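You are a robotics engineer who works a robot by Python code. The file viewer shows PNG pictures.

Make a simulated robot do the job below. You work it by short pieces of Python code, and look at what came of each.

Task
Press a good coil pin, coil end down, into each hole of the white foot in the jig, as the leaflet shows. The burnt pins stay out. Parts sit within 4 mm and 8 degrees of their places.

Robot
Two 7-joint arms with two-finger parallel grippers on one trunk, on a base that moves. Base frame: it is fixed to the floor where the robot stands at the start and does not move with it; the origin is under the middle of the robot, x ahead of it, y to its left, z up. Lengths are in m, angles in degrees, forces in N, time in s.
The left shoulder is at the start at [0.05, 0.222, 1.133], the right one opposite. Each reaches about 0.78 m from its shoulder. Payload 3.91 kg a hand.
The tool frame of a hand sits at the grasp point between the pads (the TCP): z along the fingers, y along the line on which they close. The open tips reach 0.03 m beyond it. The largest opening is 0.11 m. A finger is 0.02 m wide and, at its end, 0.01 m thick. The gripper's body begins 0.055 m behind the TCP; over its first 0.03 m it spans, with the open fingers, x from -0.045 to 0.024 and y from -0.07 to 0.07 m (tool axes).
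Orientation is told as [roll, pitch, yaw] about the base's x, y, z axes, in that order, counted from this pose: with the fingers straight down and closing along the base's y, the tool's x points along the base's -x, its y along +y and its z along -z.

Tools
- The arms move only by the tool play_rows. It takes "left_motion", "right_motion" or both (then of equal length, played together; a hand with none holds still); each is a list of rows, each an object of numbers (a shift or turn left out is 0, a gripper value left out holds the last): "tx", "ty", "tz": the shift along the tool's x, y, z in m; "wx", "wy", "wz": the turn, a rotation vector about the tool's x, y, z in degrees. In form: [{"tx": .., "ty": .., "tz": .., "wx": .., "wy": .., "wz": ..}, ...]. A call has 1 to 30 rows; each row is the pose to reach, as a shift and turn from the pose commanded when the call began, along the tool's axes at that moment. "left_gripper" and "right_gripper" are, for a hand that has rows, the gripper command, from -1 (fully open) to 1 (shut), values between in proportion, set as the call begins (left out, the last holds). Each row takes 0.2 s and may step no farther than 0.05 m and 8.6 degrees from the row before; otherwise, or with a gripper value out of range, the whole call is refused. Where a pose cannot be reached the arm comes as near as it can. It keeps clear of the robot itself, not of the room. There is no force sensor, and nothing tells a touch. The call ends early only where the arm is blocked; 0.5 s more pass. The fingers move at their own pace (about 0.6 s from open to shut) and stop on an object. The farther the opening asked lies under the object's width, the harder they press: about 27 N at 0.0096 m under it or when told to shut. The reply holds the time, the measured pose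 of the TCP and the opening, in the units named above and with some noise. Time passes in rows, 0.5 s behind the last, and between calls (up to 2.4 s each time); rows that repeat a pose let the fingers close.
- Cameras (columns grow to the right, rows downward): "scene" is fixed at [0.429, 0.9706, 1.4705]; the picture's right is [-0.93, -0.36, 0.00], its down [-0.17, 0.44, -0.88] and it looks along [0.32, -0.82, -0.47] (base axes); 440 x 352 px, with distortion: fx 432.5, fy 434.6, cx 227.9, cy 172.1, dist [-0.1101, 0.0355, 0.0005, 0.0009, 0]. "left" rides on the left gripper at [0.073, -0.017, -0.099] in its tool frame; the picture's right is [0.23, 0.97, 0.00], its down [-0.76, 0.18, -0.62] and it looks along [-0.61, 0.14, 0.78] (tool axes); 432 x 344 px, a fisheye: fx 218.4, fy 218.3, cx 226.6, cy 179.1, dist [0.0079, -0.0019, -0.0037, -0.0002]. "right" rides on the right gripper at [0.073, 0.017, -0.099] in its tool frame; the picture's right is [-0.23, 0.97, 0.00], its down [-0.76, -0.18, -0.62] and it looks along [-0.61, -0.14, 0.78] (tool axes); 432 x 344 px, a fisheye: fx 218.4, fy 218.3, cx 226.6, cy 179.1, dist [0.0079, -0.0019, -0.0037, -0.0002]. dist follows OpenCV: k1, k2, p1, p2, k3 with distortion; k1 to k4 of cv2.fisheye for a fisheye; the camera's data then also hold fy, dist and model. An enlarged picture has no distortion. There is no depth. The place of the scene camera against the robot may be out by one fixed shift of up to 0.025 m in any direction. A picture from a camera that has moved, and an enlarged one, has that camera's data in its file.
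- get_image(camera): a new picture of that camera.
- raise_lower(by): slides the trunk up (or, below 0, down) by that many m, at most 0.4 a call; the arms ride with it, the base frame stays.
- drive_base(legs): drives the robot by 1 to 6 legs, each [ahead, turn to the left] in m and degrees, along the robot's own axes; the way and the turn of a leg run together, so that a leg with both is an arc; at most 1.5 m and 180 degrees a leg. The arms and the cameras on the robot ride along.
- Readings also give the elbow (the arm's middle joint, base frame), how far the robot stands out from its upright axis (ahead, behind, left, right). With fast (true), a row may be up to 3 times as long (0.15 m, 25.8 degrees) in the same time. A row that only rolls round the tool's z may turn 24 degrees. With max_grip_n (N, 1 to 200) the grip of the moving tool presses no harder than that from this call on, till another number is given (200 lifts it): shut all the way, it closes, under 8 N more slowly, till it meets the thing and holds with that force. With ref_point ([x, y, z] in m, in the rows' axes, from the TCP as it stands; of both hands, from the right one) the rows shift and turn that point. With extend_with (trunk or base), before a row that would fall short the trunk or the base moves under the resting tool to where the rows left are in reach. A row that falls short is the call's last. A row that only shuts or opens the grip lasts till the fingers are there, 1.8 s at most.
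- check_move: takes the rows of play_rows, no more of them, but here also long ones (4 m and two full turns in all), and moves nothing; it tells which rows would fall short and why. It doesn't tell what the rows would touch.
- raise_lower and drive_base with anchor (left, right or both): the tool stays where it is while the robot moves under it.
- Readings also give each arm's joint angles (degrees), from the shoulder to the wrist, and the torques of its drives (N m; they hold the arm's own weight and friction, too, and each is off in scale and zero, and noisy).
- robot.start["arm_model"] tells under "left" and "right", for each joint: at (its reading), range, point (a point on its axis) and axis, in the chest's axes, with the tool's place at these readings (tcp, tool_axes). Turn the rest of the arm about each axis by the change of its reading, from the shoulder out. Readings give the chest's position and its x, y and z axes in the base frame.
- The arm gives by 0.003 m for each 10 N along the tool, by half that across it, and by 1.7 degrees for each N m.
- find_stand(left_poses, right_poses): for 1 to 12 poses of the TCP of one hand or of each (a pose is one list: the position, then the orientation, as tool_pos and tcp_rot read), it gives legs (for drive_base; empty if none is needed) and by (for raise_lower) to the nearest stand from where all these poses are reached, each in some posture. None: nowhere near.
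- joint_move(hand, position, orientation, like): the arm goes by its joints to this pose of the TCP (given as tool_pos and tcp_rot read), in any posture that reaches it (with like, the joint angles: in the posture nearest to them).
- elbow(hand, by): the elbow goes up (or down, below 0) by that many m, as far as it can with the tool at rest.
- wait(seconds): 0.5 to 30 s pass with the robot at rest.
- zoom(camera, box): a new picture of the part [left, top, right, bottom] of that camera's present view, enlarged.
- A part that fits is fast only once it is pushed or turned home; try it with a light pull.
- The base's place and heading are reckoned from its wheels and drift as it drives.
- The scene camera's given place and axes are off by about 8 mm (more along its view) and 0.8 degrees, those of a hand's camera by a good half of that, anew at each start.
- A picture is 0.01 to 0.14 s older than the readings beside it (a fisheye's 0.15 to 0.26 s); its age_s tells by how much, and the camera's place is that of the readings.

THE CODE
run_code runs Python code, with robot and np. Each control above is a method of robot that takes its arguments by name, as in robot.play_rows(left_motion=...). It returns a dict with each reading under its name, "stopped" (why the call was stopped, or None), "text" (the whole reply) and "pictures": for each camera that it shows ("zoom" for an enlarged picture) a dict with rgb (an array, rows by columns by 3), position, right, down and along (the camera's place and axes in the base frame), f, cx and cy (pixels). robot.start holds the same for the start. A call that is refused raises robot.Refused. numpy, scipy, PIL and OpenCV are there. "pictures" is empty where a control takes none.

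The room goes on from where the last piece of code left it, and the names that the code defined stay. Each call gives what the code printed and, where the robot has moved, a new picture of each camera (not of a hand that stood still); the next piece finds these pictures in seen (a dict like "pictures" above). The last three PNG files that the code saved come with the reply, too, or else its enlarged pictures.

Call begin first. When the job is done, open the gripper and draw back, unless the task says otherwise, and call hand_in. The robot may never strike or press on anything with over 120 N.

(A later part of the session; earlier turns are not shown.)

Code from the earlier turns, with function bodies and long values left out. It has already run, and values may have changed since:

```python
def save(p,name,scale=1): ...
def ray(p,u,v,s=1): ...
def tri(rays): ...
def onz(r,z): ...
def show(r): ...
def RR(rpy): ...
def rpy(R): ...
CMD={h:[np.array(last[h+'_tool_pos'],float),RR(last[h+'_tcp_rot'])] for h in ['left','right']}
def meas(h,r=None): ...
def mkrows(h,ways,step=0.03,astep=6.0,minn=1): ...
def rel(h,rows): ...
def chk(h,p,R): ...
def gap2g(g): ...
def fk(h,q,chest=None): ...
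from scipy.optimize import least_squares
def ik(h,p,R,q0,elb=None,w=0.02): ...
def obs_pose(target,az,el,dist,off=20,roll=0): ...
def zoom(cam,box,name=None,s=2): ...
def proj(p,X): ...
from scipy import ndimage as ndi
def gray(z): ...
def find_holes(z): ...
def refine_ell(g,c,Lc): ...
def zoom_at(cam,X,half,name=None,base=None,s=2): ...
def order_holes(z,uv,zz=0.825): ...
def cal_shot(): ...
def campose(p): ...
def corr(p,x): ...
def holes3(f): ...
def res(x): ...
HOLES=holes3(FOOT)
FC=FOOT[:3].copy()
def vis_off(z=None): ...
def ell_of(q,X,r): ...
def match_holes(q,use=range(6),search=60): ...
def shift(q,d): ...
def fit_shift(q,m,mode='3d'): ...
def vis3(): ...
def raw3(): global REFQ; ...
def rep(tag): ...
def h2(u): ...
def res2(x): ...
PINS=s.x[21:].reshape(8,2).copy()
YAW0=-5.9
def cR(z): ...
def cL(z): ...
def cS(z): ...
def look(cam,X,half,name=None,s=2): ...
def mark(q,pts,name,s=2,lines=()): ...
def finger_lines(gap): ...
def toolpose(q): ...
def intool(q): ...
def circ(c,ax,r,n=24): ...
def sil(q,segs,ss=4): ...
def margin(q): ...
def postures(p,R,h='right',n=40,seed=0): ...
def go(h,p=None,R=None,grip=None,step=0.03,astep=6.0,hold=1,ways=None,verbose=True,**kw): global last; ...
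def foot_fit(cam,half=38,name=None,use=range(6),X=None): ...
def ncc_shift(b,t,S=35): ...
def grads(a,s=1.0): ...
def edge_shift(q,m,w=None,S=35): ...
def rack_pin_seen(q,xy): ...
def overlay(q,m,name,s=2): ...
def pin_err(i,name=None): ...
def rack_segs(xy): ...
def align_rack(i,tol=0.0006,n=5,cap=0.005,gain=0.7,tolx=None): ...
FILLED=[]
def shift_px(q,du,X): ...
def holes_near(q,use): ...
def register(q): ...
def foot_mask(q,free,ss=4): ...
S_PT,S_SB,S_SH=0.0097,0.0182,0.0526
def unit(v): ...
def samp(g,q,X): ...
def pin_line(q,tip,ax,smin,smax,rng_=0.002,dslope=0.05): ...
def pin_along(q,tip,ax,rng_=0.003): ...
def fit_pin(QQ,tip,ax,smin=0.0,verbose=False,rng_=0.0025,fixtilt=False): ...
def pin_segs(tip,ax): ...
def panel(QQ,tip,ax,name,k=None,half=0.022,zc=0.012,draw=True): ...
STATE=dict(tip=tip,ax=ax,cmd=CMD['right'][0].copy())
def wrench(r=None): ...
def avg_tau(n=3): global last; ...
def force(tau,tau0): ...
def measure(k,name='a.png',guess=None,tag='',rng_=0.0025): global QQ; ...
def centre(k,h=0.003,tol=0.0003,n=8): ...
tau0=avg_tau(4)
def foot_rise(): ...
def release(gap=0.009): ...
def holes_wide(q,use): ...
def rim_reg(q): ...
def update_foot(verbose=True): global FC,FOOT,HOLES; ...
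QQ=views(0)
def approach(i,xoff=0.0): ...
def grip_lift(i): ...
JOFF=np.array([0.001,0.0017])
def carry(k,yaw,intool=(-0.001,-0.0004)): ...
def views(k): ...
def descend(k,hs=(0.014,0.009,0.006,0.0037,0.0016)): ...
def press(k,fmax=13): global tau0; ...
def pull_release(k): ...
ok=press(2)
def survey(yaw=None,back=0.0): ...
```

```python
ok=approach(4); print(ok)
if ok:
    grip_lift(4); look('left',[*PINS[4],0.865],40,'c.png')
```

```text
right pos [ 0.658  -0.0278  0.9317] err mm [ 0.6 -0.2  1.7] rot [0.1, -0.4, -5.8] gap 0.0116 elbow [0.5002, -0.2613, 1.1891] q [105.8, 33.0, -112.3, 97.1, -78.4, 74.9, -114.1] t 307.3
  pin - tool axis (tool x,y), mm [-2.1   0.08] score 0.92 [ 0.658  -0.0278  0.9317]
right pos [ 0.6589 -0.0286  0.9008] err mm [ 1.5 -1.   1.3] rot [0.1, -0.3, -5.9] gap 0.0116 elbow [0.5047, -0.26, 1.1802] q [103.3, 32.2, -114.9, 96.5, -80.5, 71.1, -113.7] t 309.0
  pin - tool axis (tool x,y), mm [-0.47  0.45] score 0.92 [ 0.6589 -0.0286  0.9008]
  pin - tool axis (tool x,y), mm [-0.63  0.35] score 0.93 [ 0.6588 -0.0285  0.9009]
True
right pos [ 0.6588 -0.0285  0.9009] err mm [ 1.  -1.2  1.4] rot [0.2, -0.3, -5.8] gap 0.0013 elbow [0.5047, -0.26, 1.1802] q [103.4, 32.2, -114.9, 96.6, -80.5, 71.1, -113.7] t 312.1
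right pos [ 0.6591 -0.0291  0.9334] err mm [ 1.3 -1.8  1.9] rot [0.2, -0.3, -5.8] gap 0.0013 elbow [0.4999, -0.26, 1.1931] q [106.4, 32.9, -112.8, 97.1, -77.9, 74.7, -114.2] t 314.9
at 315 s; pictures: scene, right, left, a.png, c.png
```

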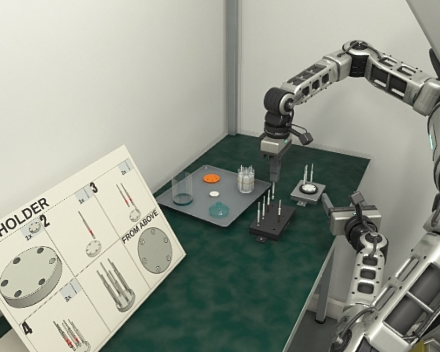

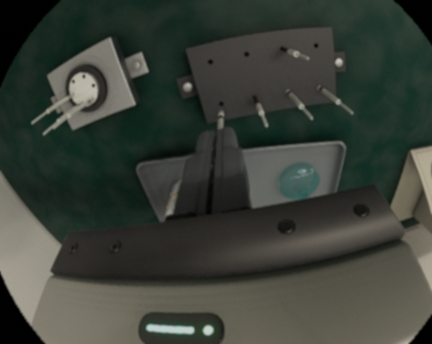

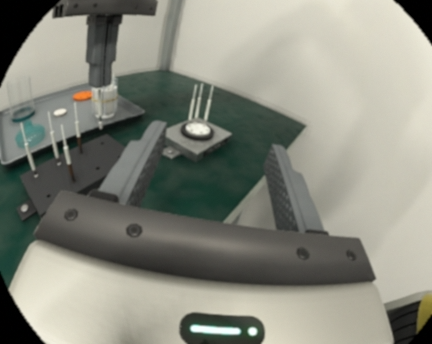

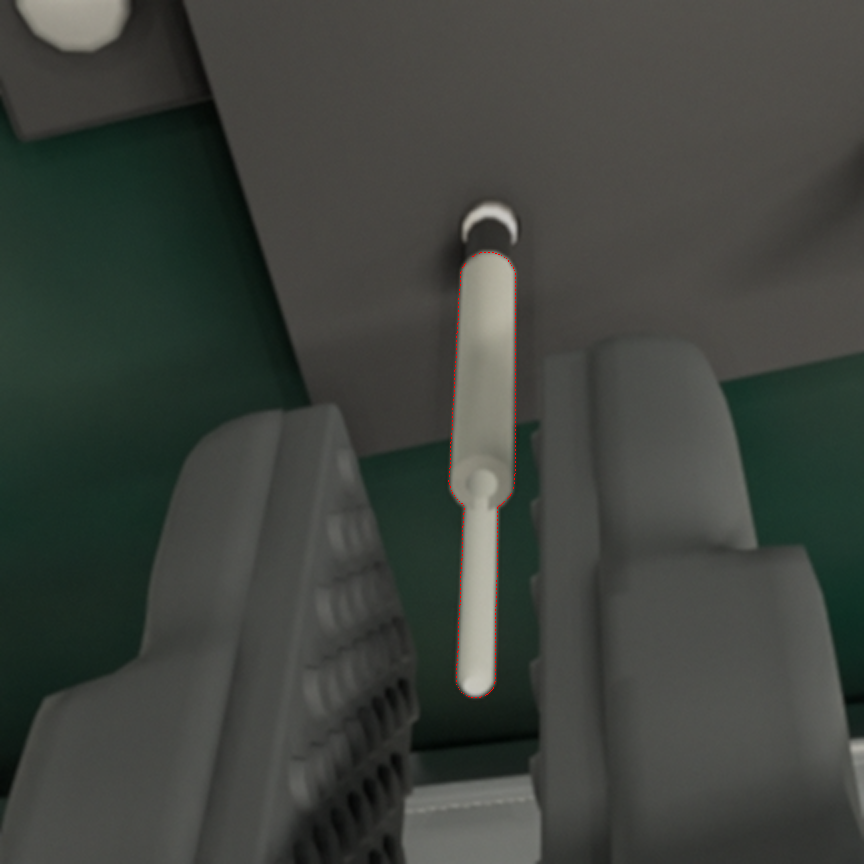

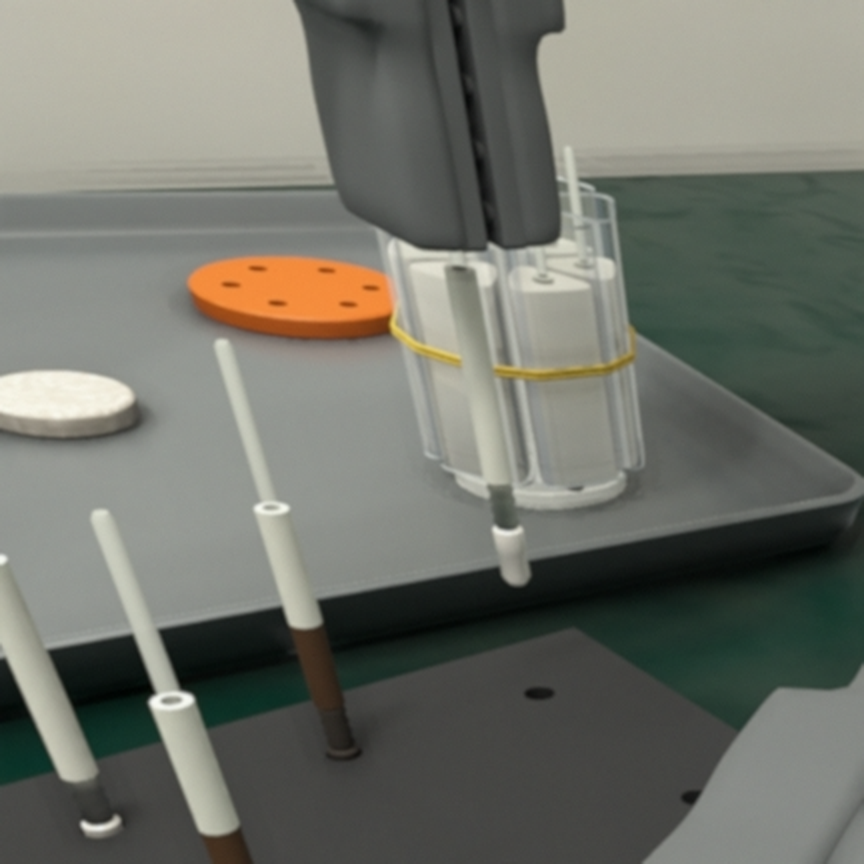

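```python
carry(3,-20)
save(QQ['right'],'b.png',2); look('left',FC+[0,0,0.045],35,'c.png')
```

```text
right pos [ 0.5835 -0.1452  0.9983] err mm [-0.4 -1.3  1.3] rot [0.4, -0.2, -19.9] gap 0.0013 elbow [0.3966, -0.3613, 1.2023] q [120.2, 60.1, -113.9, 116.6, -75.8, 85.7, -107.2] t 318.3
right pos [ 0.5846 -0.1456  0.9371] err mm [ 0.7 -1.7  1.1] rot [0.3, -0.2, -20.0] gap 0.0013 elbow [0.4026, -0.3612, 1.1883] q [112.7, 60.0, -117.9, 117.8, -83.7, 77.4, -105.6] t 320.3
 tip-hole mm [-0.79  2.88 25.21] tilt [ 2.27 -6.04] res 0.17 sc [0.69, 0.62, 0.86] intool [-0.3  1.9 83.7] cmd [ 583.9 -143.9  936. ] holes [3, 3, 3]
at 320 s; pictures: scene, right, a.png, b.png, c.png
```

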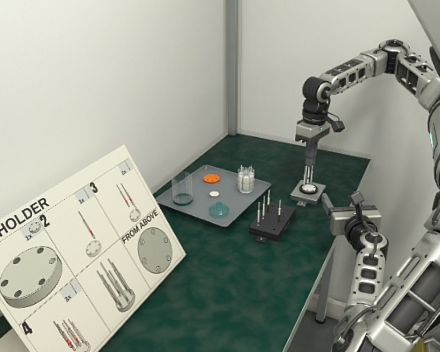

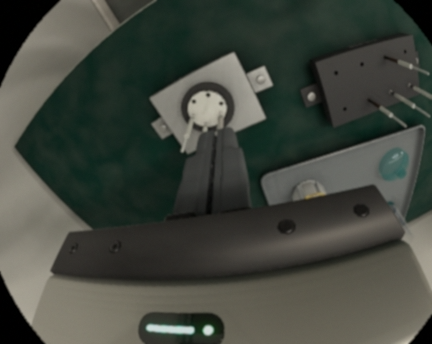

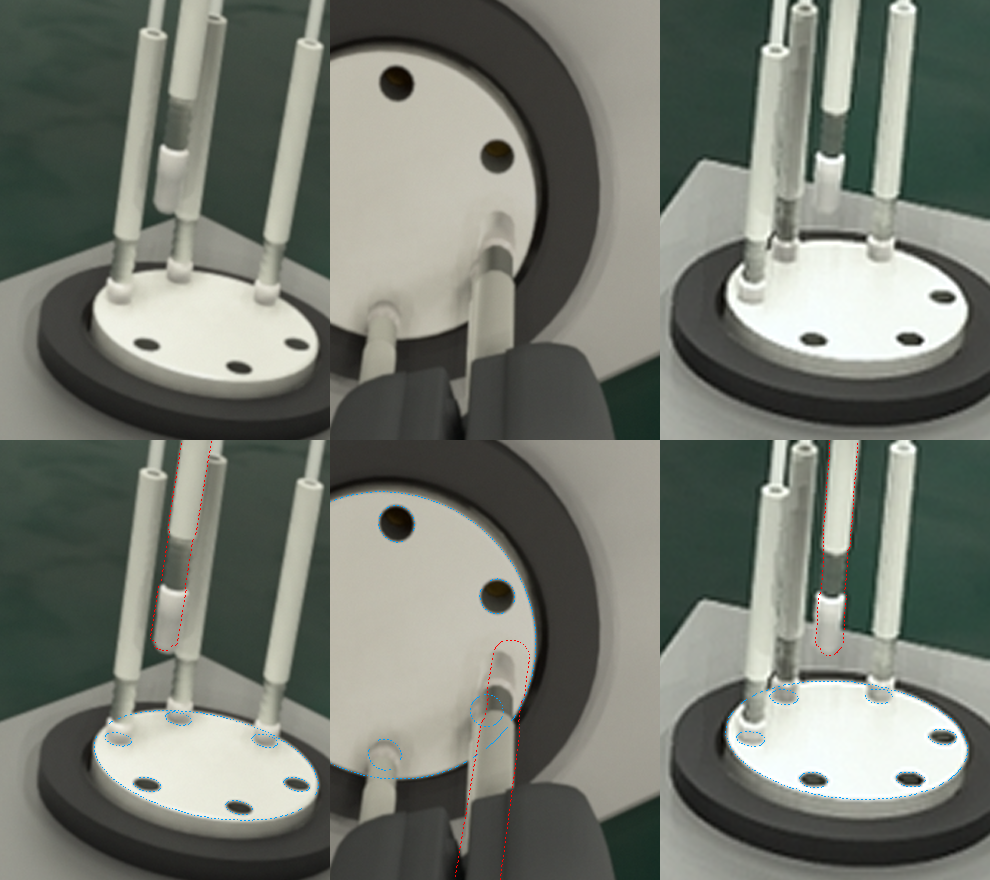

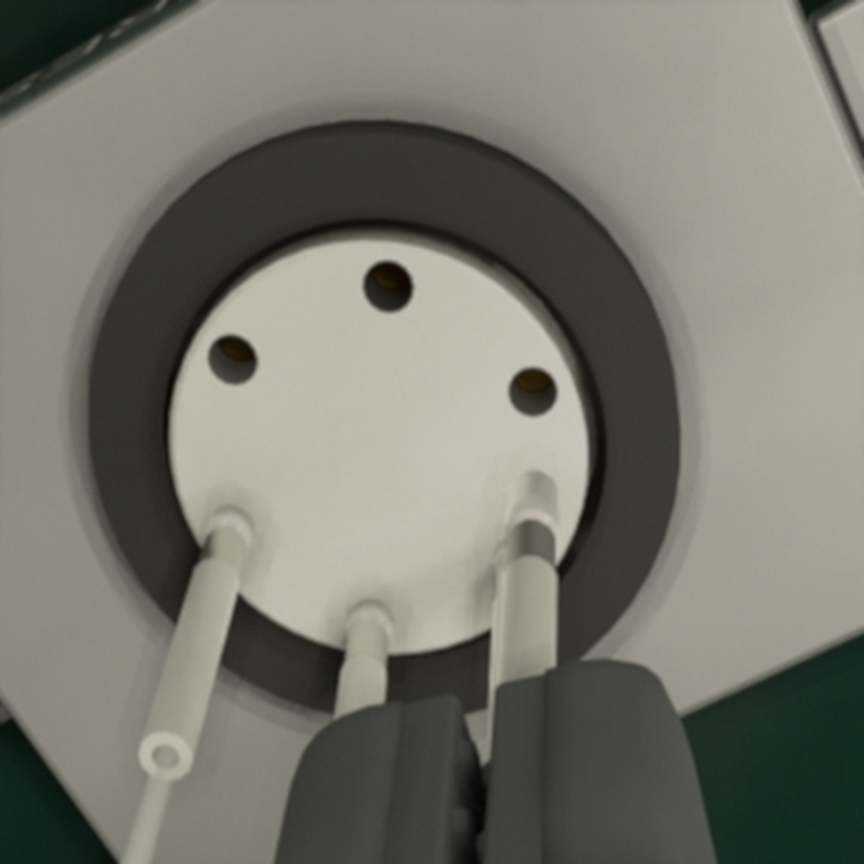

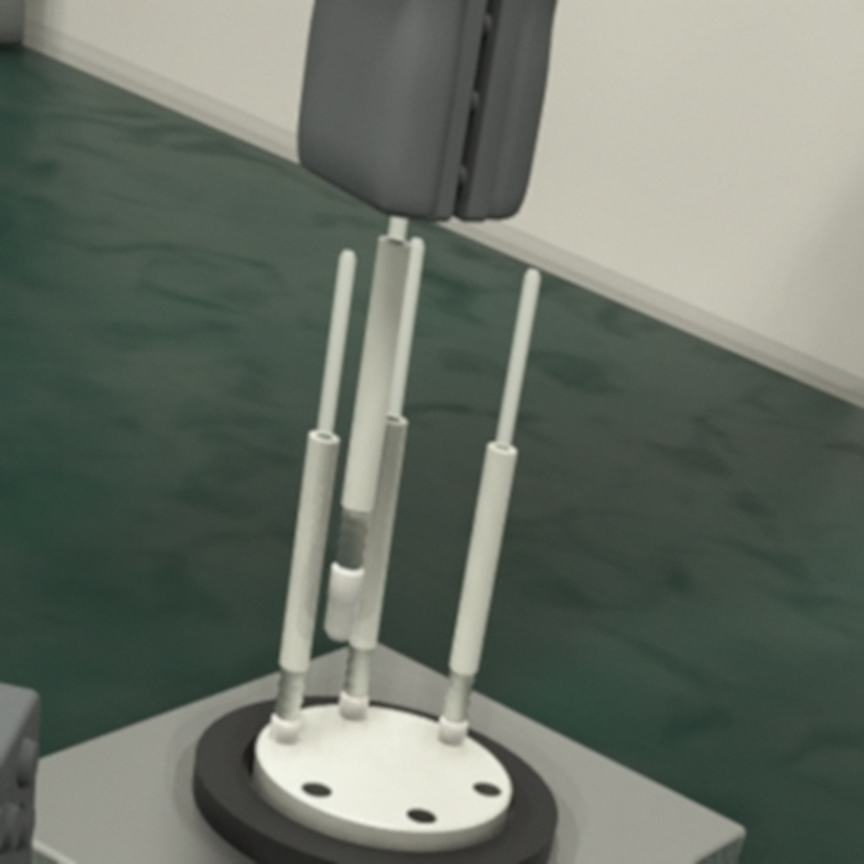

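```python
def coil_lat(q,tip,ax,rng_):
    g=np.log(ndi.gaussian_filter(np.asarray(q['rgb']).astype(float).mean(2),0.6)+30)
    v=unit(tip+ax*0.014-q['position']); n=unit(np.cross(ax,v)); m=-unit(v-ax*(v@ax)); dt=0.00005
    T=np.arange(-0.008,0.008,dt); S=np.arange(0.0125,0.0175,0.0005)
    I=samp(g,q,tip+S[:,None,None]*ax+T[None,:,None]*n).mean(0); D=ndi.gaussian_filter1d(I,2,order=1)
    t=np.arange(-rng_,rng_,0.000025); C=np.interp(t+0.0019,T,D)-np.interp(t-0.0019,T,D)
    return n,t[C.argmax()]
def fit_pin2(QQ,tip,ax,incam=None,smin=0.0,rng_=0.0025):
    tip=np.array(tip,float)
    for it in range(3):
        A=[];b=[];W=[];nm=[]
        for c,q in QQ.items():
            v=unit(tip+ax*0.014-q['position']); m=unit(ax-v*(v@ax)); n=unit(np.cross(ax,v)); rg=rng_ if it==0 else 0.0008
            if c=='right' and incam is not None:
                tc,Rc=campose(q); d=tc+Rc@incam-tip
                if it==0: tip=tip+d-v*(d@v)-v*((d-v*(d@v))[2]/v[2]); d=tc+Rc@incam-tip
                vv=unit(Rc@incam); mm=unit(ax-vv*(vv@ax)); nn=np.cross(mm,vv)
                A+=[nn,mm]; b+=[nn@d,mm@d]; W+=[2,2]; nm+=['r-lat','r-al']; continue
            if c=='right': n,t=coil_lat(q,tip,ax,rg)
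            else: n,sm,t,sl,sc_,ln=pin_line(q,tip,ax,smin,0.051,rg,0.006)
            A.append(n); b.append(t); W.append(1.5 if c=='right' else 0.8); nm.append(c[0]+'-lat')
            d,sc2=pin_along(q,tip+n*t,ax,0.0035 if it==0 else 0.0015); A.append(m); b.append(d*(m@ax)); W.append(1.0); nm.append(c[0]+'-al')
        A,b,W=np.array(A),np.array(b),np.array(W,float)
        x=least_squares(lambda x:W*(A@x-b*1000),np.zeros(3),loss='soft_l1',f_scale=0.1).x/1000
        tip=tip+x; r=(A@x-b)*1000
    return tip,{k:round(float(v),2) for k,v in zip(nm,r)}
def measure(k,name='a.png',guess=None,tag='',rng_=0.002):
    global QQ
    QQ=views(k); QQ={c:QQ[c] for c in ['right','left','scene']}
    g=STATE['tip']+(CMD['right'][0]-STATE['cmd']) if guess is None else guess
    p,R=toolpose(QQ['right']); ax=R@STATE['axtool']
    tip,info=fit_pin2(QQ,g,ax,STATE.get('incam'),smin=max(0,HOLES[k][2]-g[2]+0.002),rng_=rng_)
    STATE.update(tip=tip,ax=ax,cmd=CMD['right'][0].copy()); STATE['intool']=R.T@(tip-p)
    tc,Rc=campose(QQ['right']); STATE['incam_now']=Rc.T@(tip-tc)
    e=tip-HOLES[k]; STATE['res']=sorted(np.abs(list(info.values())))[-2]
    print(tag,'tip-hole mm',(e*1000).round(2),'tilt',np.degrees(ax[:2]).round(2),info,'intool',(STATE['intool']*1000).round(1),'cmd',(CMD['right'][0]*1000).round(1),'holes',[len(q['reg'][0]) for q in QQ.values()])
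    if name: panel(QQ,tip,ax,name,k,zc=0.008)
    return e
STATE.update(axtool=np.array([0,0,-1.]),incam=None,tip=HOLES[3]+[0,0,0.0245])
e=measure(3,None); panel(QQ,STATE['tip'],STATE['ax'],'a.png',3,half=0.028,zc=0.03)
```

```text
tip-hole mm [ 0.25  1.79 25.39] tilt [-0.23 -0.31] {'r-lat': -0.08, 'r-al': -0.59, 'l-lat': 0.63, 'l-al': 0.22, 's-lat': 0.14, 's-al': -0.06} intool [-1.6  1.2 83.5] cmd [ 583.9 -143.9  936. ] holes [3, 3, 3]
at 320 s; pictures: a.png
```

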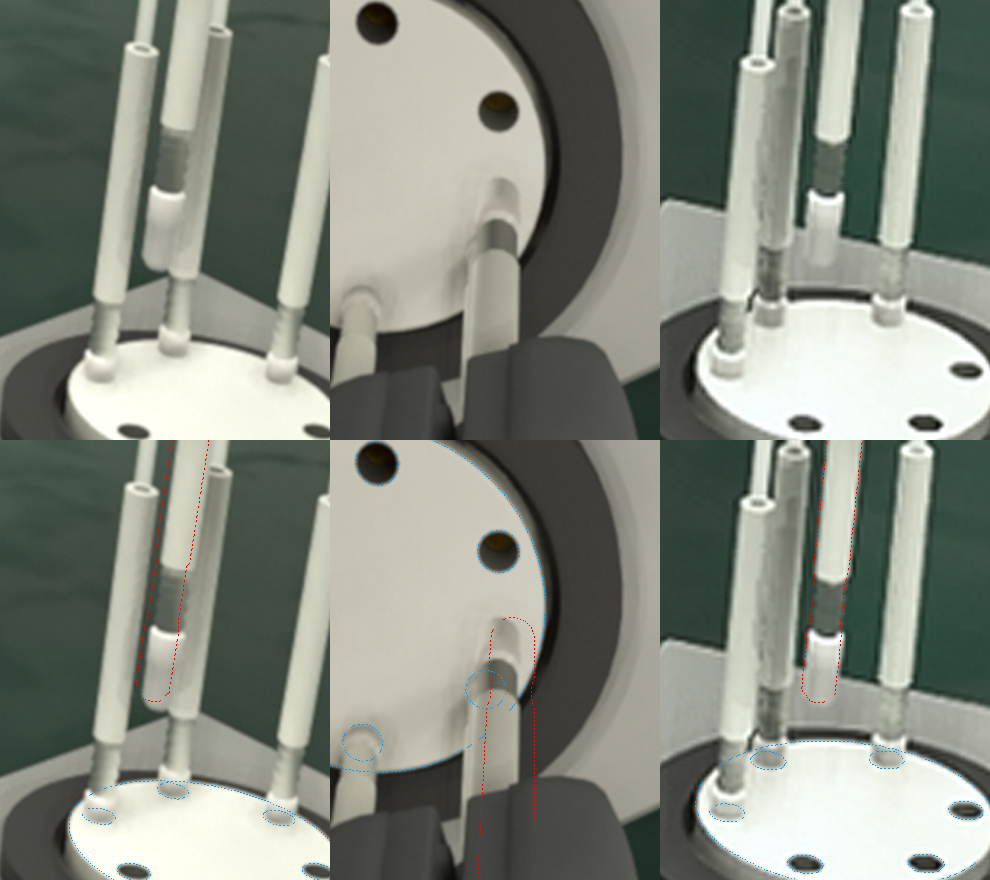

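```python
def first_measure(k,intool=(-0.0012,-0.00025,0.0836)):
    STATE.update(axtool=np.array([0,0,-1.]),incam=None)
    q=views(k)['right']; p,R=toolpose(q); g=p+R@np.array(intool)
    e=measure(k,None,guess=g,rng_=0.0008); panel(QQ,STATE['tip'],STATE['ax'],'a.png',k,half=0.028,zc=0.03)
    STATE['incam']=STATE['incam_now'].copy(); return e
first_measure(3)
```

```text
tip-hole mm [ 0.55 -2.39 23.26] tilt [-0.23 -0.31] {'r-lat': 0.1, 'r-al': 0.81, 'l-lat': -1.13, 'l-al': -0.36, 's-lat': -0.17, 's-al': 0.07} intool [-3.3 -2.6 85.6] cmd [ 583.9 -143.9  936. ] holes [3, 3, 3]
at 320 s; pictures: a.png
```

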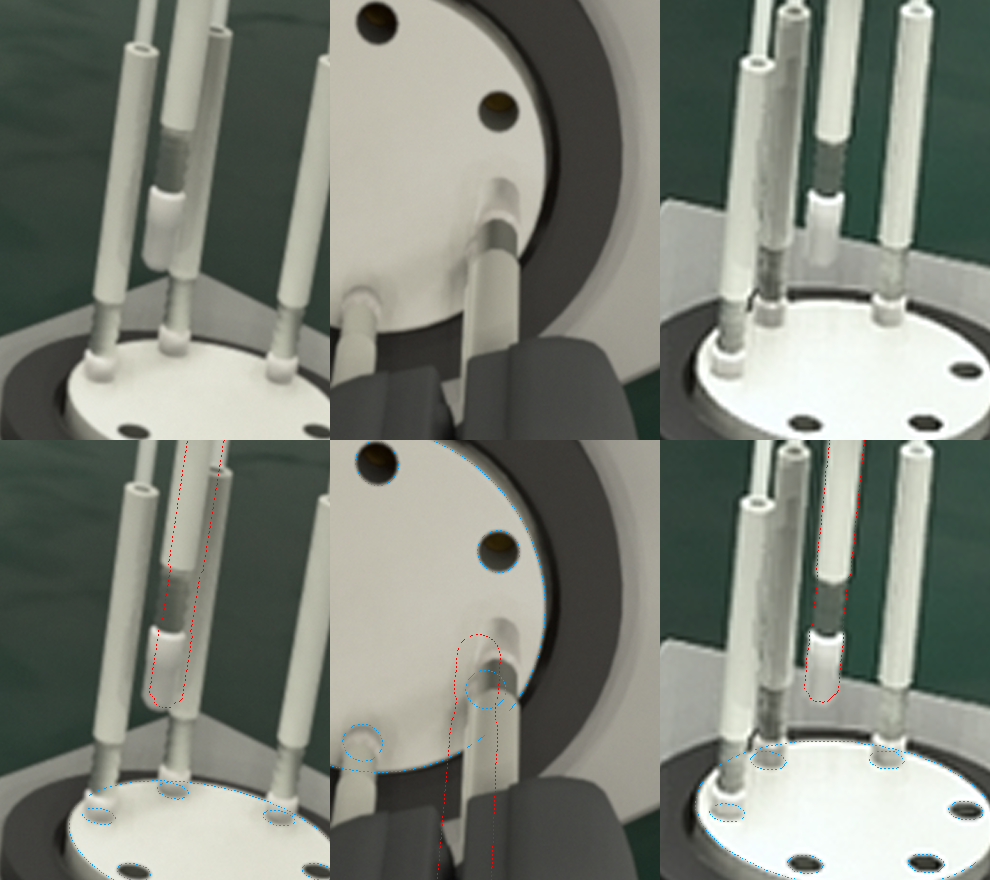

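```python
def coil_px(q,tip,ax,S=10):
    for it in range(2):
        m=np.clip(sil(q,[(tip+ax*S_PT,tip+ax*S_SB,0.0019)])-sil(q,[(tip+ax*S_SB,tip+ax*0.04,0.00218)]),0,1)
        du,sc_=edge_shift(q,-m,S=S); X=tip+ax*0.014
        o,d=ray(q,*(proj(q,X)+du)); tip=tip+(o+d*((X-o)@d)-X)
    return tip,sc_
def first_measure(k,intool=(-0.0012,-0.00025,0.0836)):
    STATE.update(axtool=np.array([0,0,-1.]))
    q=views(k)['right']; p,R=toolpose(q); g,sc_=coil_px(q,p+R@np.array(intool),-R[:,2])
    tc,Rc=campose(q); STATE['incam']=Rc.T@(g-tc); print('in tool by coil',(R.T@(g-p)*1000).round(2),'score',round(sc_,2))
    e=measure(k,None,guess=g,rng_=0.0008); panel(QQ,STATE['tip'],STATE['ax'],'a.png',k,half=0.028,zc=0.03)
    STATE['incam']=STATE['incam_now'].copy() if False else STATE['incam']; return e
first_measure(3)
```

```text
in tool by coil [-1.58 -0.17 83.46] score 0.55
 tip-hole mm [ 0.01  0.35 24.67] tilt [-0.23 -0.31] {'r-lat': 0.03, 'r-al': 0.03, 'l-lat': -0.27, 'l-al': -0.02, 's-lat': -0.29, 's-al': -0.02} intool [-1.9 -0.2 84.2] cmd [ 583.9 -143.9  936. ] holes [3, 3, 3]
at 320 s; pictures: a.png
```

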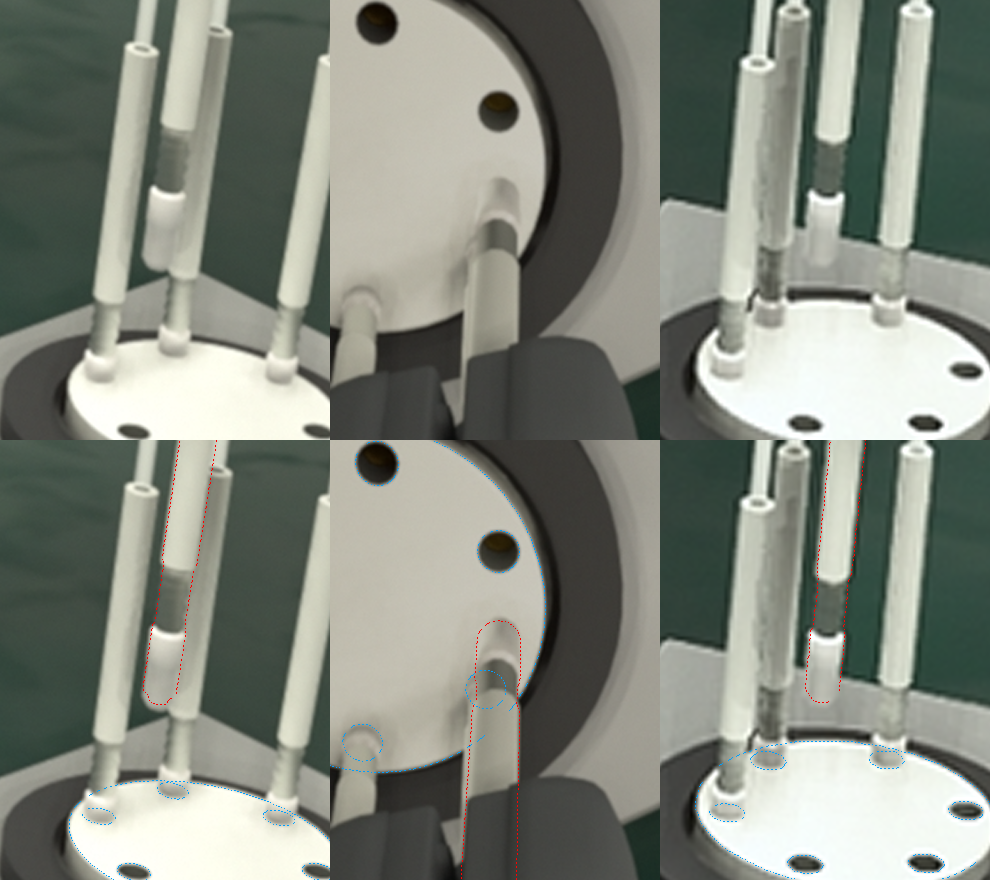

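```python
ok=descend(3); print(ok)
look('left',FC+[0,0,0.045],35,'b.png')
```

```text
tip-hole mm [ 0.37 -0.41 14.32] tilt [-0.21 -0.26] {'r-lat': 0.03, 'r-al': 0.03, 'l-lat': -0.25, 'l-al': -0.21, 's-lat': -0.18, 's-al': 0.06} intool [-1.6 -0.2 83.5] cmd [ 583.9 -144.3  925.3] holes [3, 3, 3]
 tip-hole mm [ 0.48 -0.13  8.58] tilt [-0.16 -0.37] {'r-lat': 0.01, 'r-al': 0.0, 'l-lat': -0.07, 'l-al': -0.09, 's-lat': 0.03, 's-al': 0.09} intool [-2.1 -0.3 85. ] cmd [ 583.7 -144.1  920. ] holes [2, 3, 3]
 tip-hole mm [ 0.38 -0.33  5.73] tilt [-0.29 -0.42] {'r-lat': 0.03, 'r-al': 0.03, 'l-lat': -0.35, 'l-al': 0.0, 's-lat': -0.15, 's-al': -0.04} intool [-1.6 -0.2 83.5] cmd [ 583.5 -144.   917.4] holes [2, 3, 3]
 tip-hole mm [ 0.28 -0.28  4.67] tilt [-0.15 -0.29] {'r-lat': 0.03, 'r-al': 0.02, 'l-lat': -0.28, 'l-al': -0.04, 's-lat': -0.08, 's-al': 0.01} intool [-1.5 -0.1 83.1] cmd [ 583.4 -144.   915.4] holes [2, 3, 3]
 tip-hole mm [ 0.   -0.14  1.51] tilt [-0.26 -0.28] {'r-lat': 0.03, 'r-al': 0.03, 'l-lat': -0.35, 'l-al': -0.04, 's-lat': -0.13, 's-al': 0.0} intool [-1.5 -0.1 83.1] cmd [ 583.3 -143.8  912.3] holes [2, 2, 2]
True
at 326 s; pictures: scene, right, a.png, b.png
```

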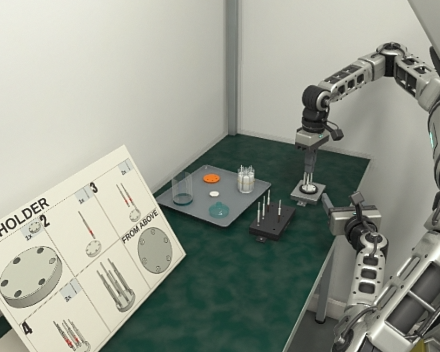

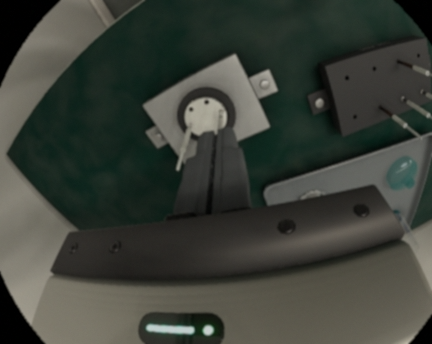

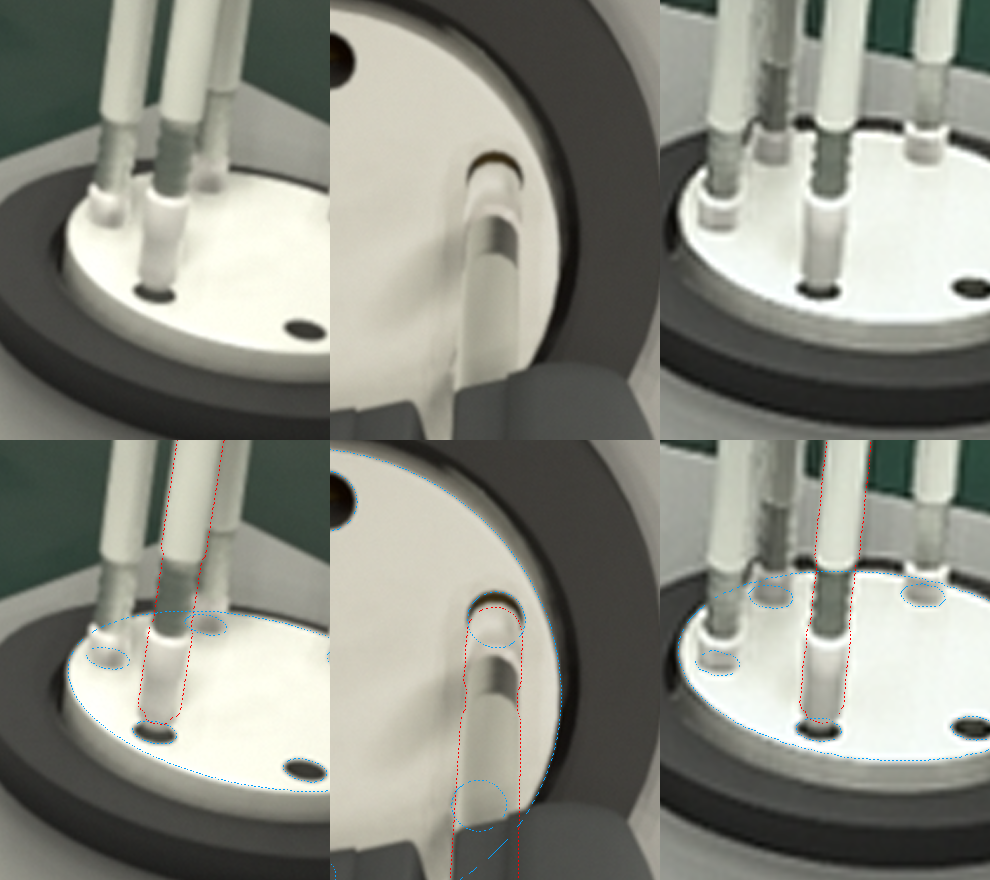

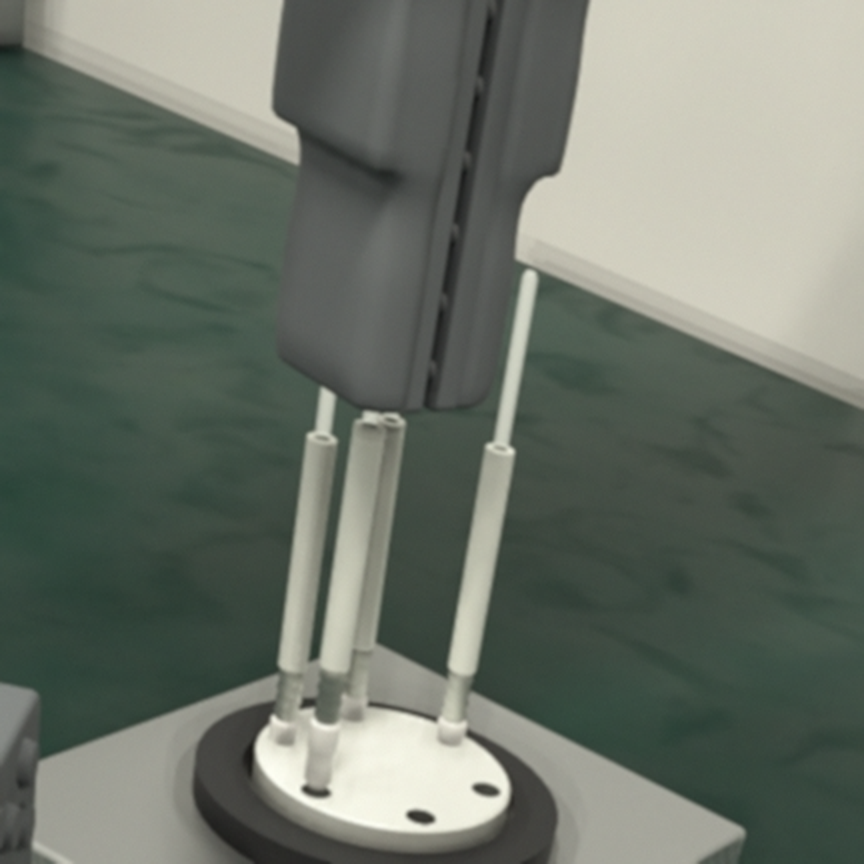

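```python
def depth(k,guess,Q=None):
    Q=Q or {'left':register(look('left',HOLES[k]+[0,0,0.024],30)),'scene':register(look('scene',HOLES[k]+[0,0,0.022],37))}
    out=[]
    for c in ('left','scene'):
        d,s_=pin_along(Q[c],HOLES[k]+[0,0,guess],np.array([0,0,1.]),0.0025); out.append(guess+d)
    return float(np.mean(out)),(np.array(out)*1000).round(2)
def press(k,fmax=13):
    global tau0,QQ
    tau0=avg_tau(4); d=STATE['tip'][2]-HOLES[k][2]; zfree=CMD['right'][0][2]-d; STATE['zfree']=zfree
    for i in range(16):
        go('right',CMD['right'][0]+[0,0,-(0.002 if i==0 else 0.0015)],verbose=False,hold=2,step=0.0008)
        d,both=depth(k,max(d-0.001,-0.006)); F=force(avg_tau(),tau0); over=(zfree+d-CMD['right'][0][2])*1000
        print('  depth',both,'F',F.round(1),'give mm',round(over,1))
        if d>-0.0052 and (-F[2]>10 or over>5.5): print('JAM?'); measure(k); return False
        if d<=-0.0052 and (-F[2]>fmax or over>7.5): break
    go('right',[*CMD['right'][0][:2],zfree+d-0.0015],verbose=False,hold=2,step=0.0012)
    d,both=depth(k,d); print('  eased',both,force(avg_tau(),tau0).round(1)); STATE['tip']=HOLES[k]+[0,0,d]
    QQ=views(k); panel(QQ,STATE['tip'],np.array([0,0,1.]),'a.png',k,zc=0.008)
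    return True
def pull_release(k):
    z0=STATE['zfree']-0.0061; r0=foot_rise()
    go('right',[*CMD['right'][0][:2],z0+0.002],verbose=False,hold=2,step=0.001)
    print('  pull: depth',depth(k,-0.006)[1],'foot rise mm',round(foot_rise()-r0,2))
    go('right',[*CMD['right'][0][:2],z0-0.003],verbose=False,hold=2,step=0.001)
    go('right',[*CMD['right'][0][:2],z0-0.001],verbose=False,hold=2,step=0.001)
    print('  down: depth',depth(k,-0.006)[1],'foot rise mm',round(foot_rise()-r0,2))
    release(0.008); FILLED.append(k)
ok=press(3); print(ok)
look('left',FC+[0,0,0.035],35,'b.png')
```

```text
depth [-0.09 -0.09] F [-0.2  0.5 -1.6] give mm 0.4
  depth [-0.44 -0.39] F [ 0.2  0.3 -3.5] give mm 1.6
  depth [-1.32 -1.47] F [ 0.2  0.5 -4.5] give mm 2.1
  depth [-1.89 -1.94] F [ 0.5  0.7 -5.4] give mm 3.1
  depth [-3.82 -3.92] F [ 0.7  1.1 -4.8] give mm 2.6
  depth [-5.82 -5.72] F [-1.1 -0.  -5.3] give mm 2.2
  depth [-6.05 -5.95] F [ 0.9  1.  -6. ] give mm 3.5
  depth [-6.3  -6.15] F [ -0.1   0.6 -10.1] give mm 4.8
  depth [-6.45 -6.3 ] F [  0.6   1.3 -12.5] give mm 6.1
  depth [-6.5 -6.4] F [  0.6   0.3 -16. ] give mm 7.5
  eased [-6.2  -6.05] [-1.3 -0.2 -3.6]
True
at 349 s; pictures: scene, right, a.png, b.png
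```

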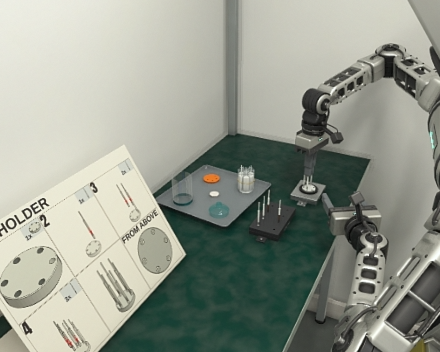

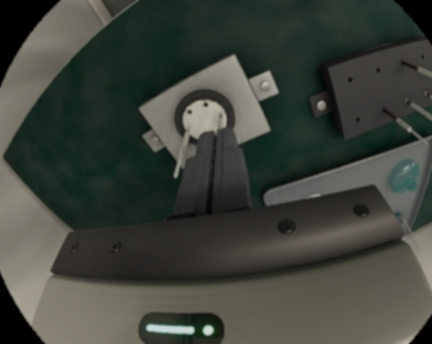

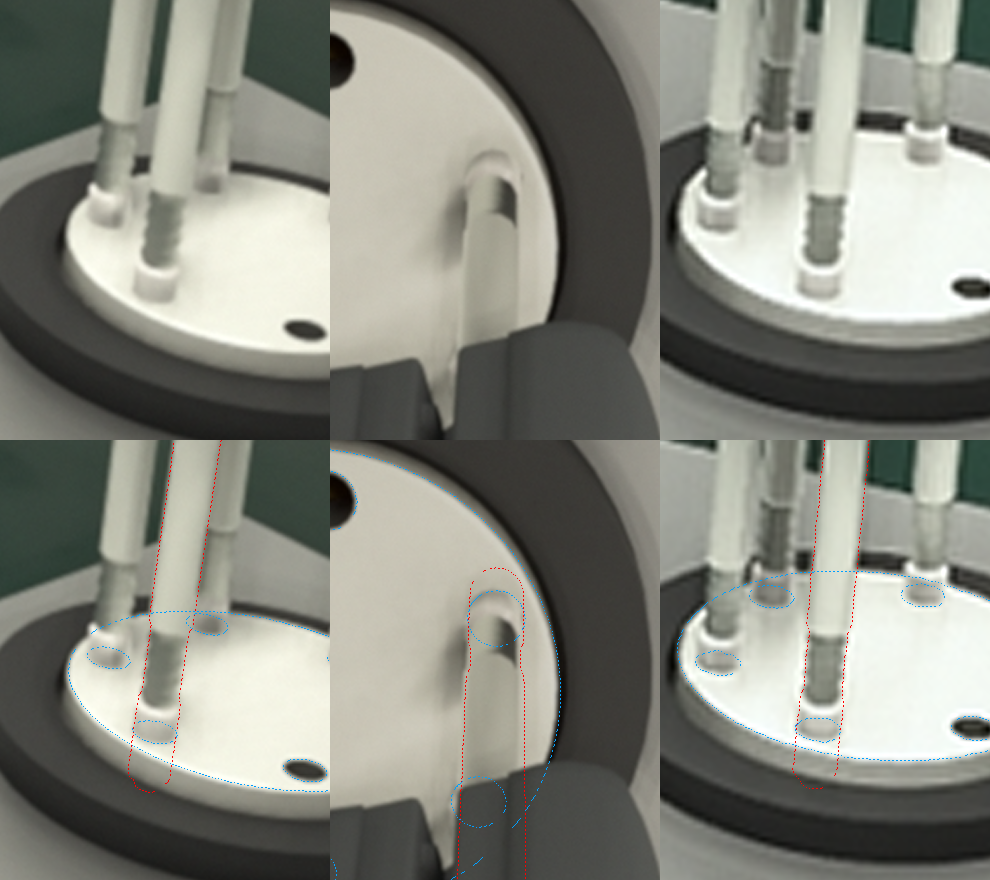

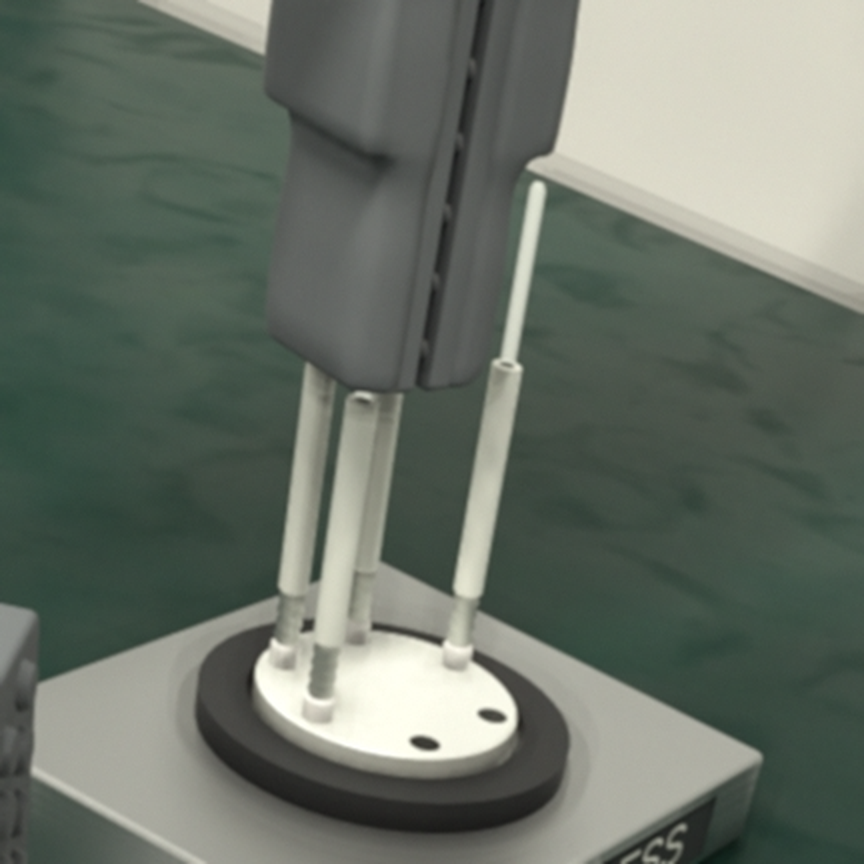

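```python
pull_release(3); Q=survey(YAW0)
```

```text
pull: depth [-5.3 -5.5] foot rise mm 1.22
  down: depth [-6.15 -6.15] foot rise mm 0.35
right pos [ 0.5837 -0.1448  0.9369] err mm [ 0.4 -1.   1.2] rot [0.4, -0.1, -19.9] gap 0.0077 elbow [0.4044, -0.3631, 1.1866] q [112.6, 60.0, -118.1, 117.9, -83.9, 77.3, -105.5] t 356.0
   right [4, 5] dyaw 2.47 rim score 0.79
   left [4, 5] dyaw 3.45 rim score 0.66
   scene [4, 5] dyaw 2.82 rim score 0.73
  foot [ 0.5813 -0.1612  0.8289] yaw -5.84
[([4, 5], array([-0.13, -0.38]), np.float64(0.34), np.float64(0.73)), ([4, 5], array([0.26, 0.57]), np.float64(0.36), np.float64(0.82)), ([4, 5], array([-0.09, -0.08]), np.float64(0.24), np.float64(0.77))]
  pin 0 [-0.31 -0.03 -5.94] tilt [ 0.47 -0.04] [0.9, 0.71, 0.87]
  pin 1 [-0.08 -0.43 -6.03] tilt [0.23 0.82] [0.46, 0.84, 0.6]
  pin 2 [-0.14 -0.35 -6.01] tilt [0.47 0.53] [0.9, 0.92, 0.54]
  pin 3 [ 0.23 -0.47 -5.99] tilt [0.57 0.75] [0.54, 0.6, 0.72]
at 358 s; pictures: scene, right, left, b.png, c.png
```

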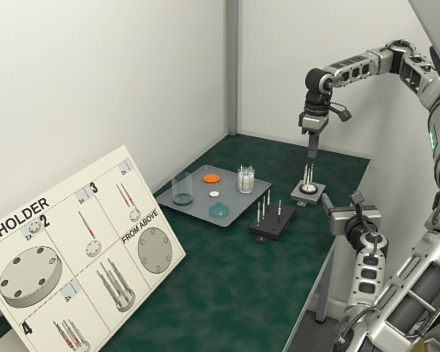

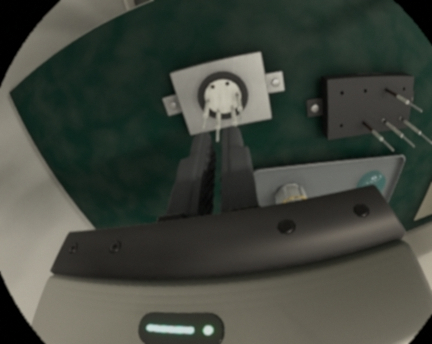

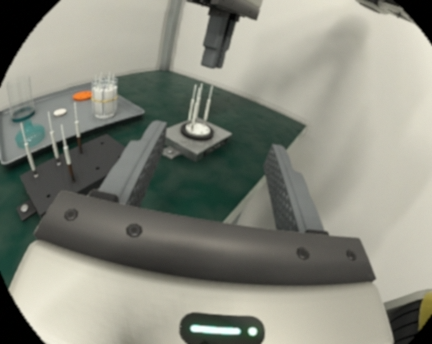

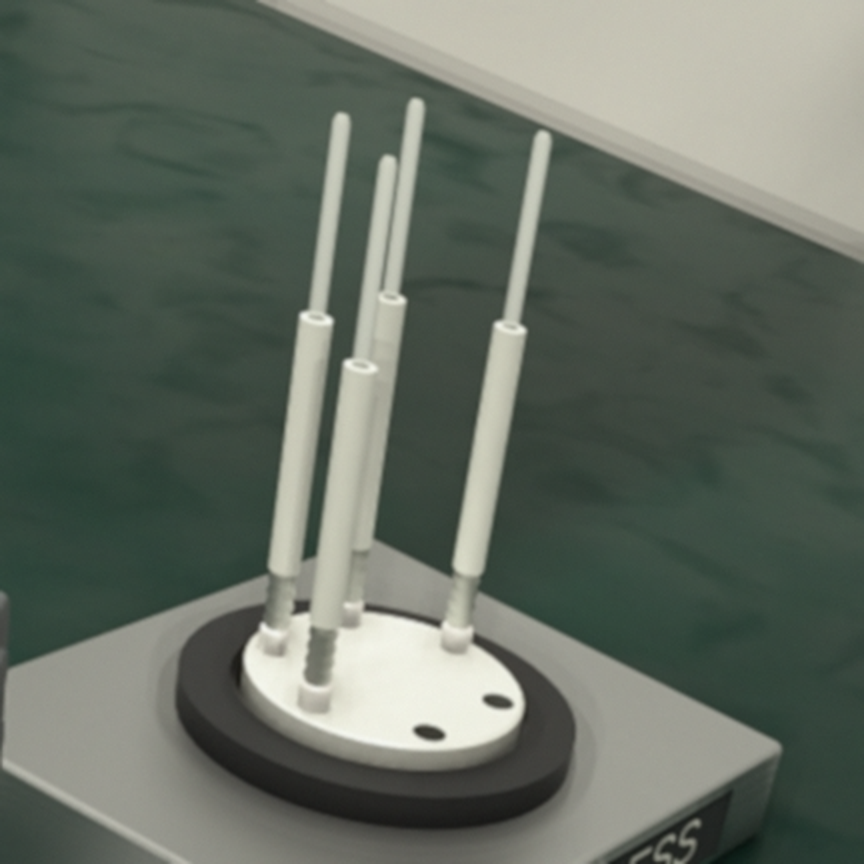

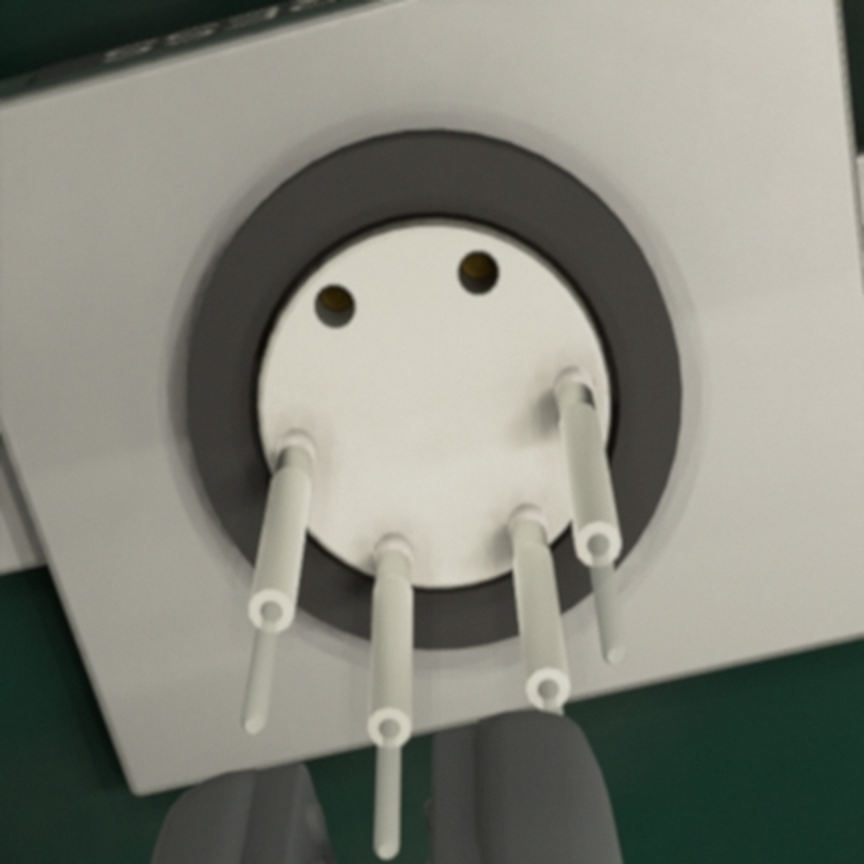

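```python
ok=approach(6); print(ok)
if ok:
    grip_lift(6); look('left',[*PINS[6],0.865],40,'c.png')
    def carry(k,yaw,intool=(-0.0013,-0.0003)):
        R=RR([0,0,yaw]); xy=HOLES[k][:2]+JOFF-(R@[*intool,0])[:2]
        go('right',[*CMD['right'][0][:2],0.997],step=0.015,hold=0,verbose=False)
        go('right',[*xy,0.997],R,step=0.02,astep=7,hold=1)
        go('right',[*xy,0.936],step=0.008,hold=2)
        return first_measure(k,(*intool,0.0836))
```

```text
right pos [0.6644 0.0379 0.9311] err mm [ 0.1 -1.3  1.1] rot [0.2, -0.1, -6.2] gap 0.0114 elbow [0.5245, -0.2051, 1.1934] q [104.3, 21.5, -110.7, 89.8, -76.2, 74.9, -109.7] t 361.1
  pin - tool axis (tool x,y), mm [-3.02  1.44] score 0.93 [0.6644 0.0379 0.9311]
  pin - tool axis (tool x,y), mm [ 1.28 -0.57] score 0.92 [0.6677 0.0399 0.9315]
right pos [0.6691 0.0396 0.9014] err mm [ 1.6 -0.7  1.9] rot [0.2, -0.1, -6.2] gap 0.0114 elbow [0.5302, -0.1985, 1.1773] q [102.0, 20.0, -113.3, 88.1, -77.5, 71.4, -110.1] t 363.5
  pin - tool axis (tool x,y), mm [ 1.71 -0.33] score 0.93 [0.6691 0.0396 0.9014]
  pin - tool axis (tool x,y), mm [-1.1  -0.67] score 0.92 [0.6661 0.039  0.9029]
  pin - tool axis (tool x,y), mm [-0.57 -0.32] score 0.92 [0.6662 0.0388 0.9028]
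True
right pos [0.6668 0.0386 0.9013] err mm [ 0.3 -1.   1.8] rot [0.2, -0.1, -6.2] gap 0.0009 elbow [0.5282, -0.2007, 1.1783] q [102.1, 20.2, -113.4, 88.6, -77.6, 71.3, -109.8] t 367.4
right pos [0.6668 0.0375 0.9337] err mm [ 0.3 -2.1  2.2] rot [0.2, -0.1, -6.2] gap 0.0009 elbow [0.5236, -0.2034, 1.1918] q [105.0, 21.1, -111.2, 89.0, -75.3, 74.8, -110.4] t 370.3
at 370 s; pictures: scene, right, a.png, c.png
```

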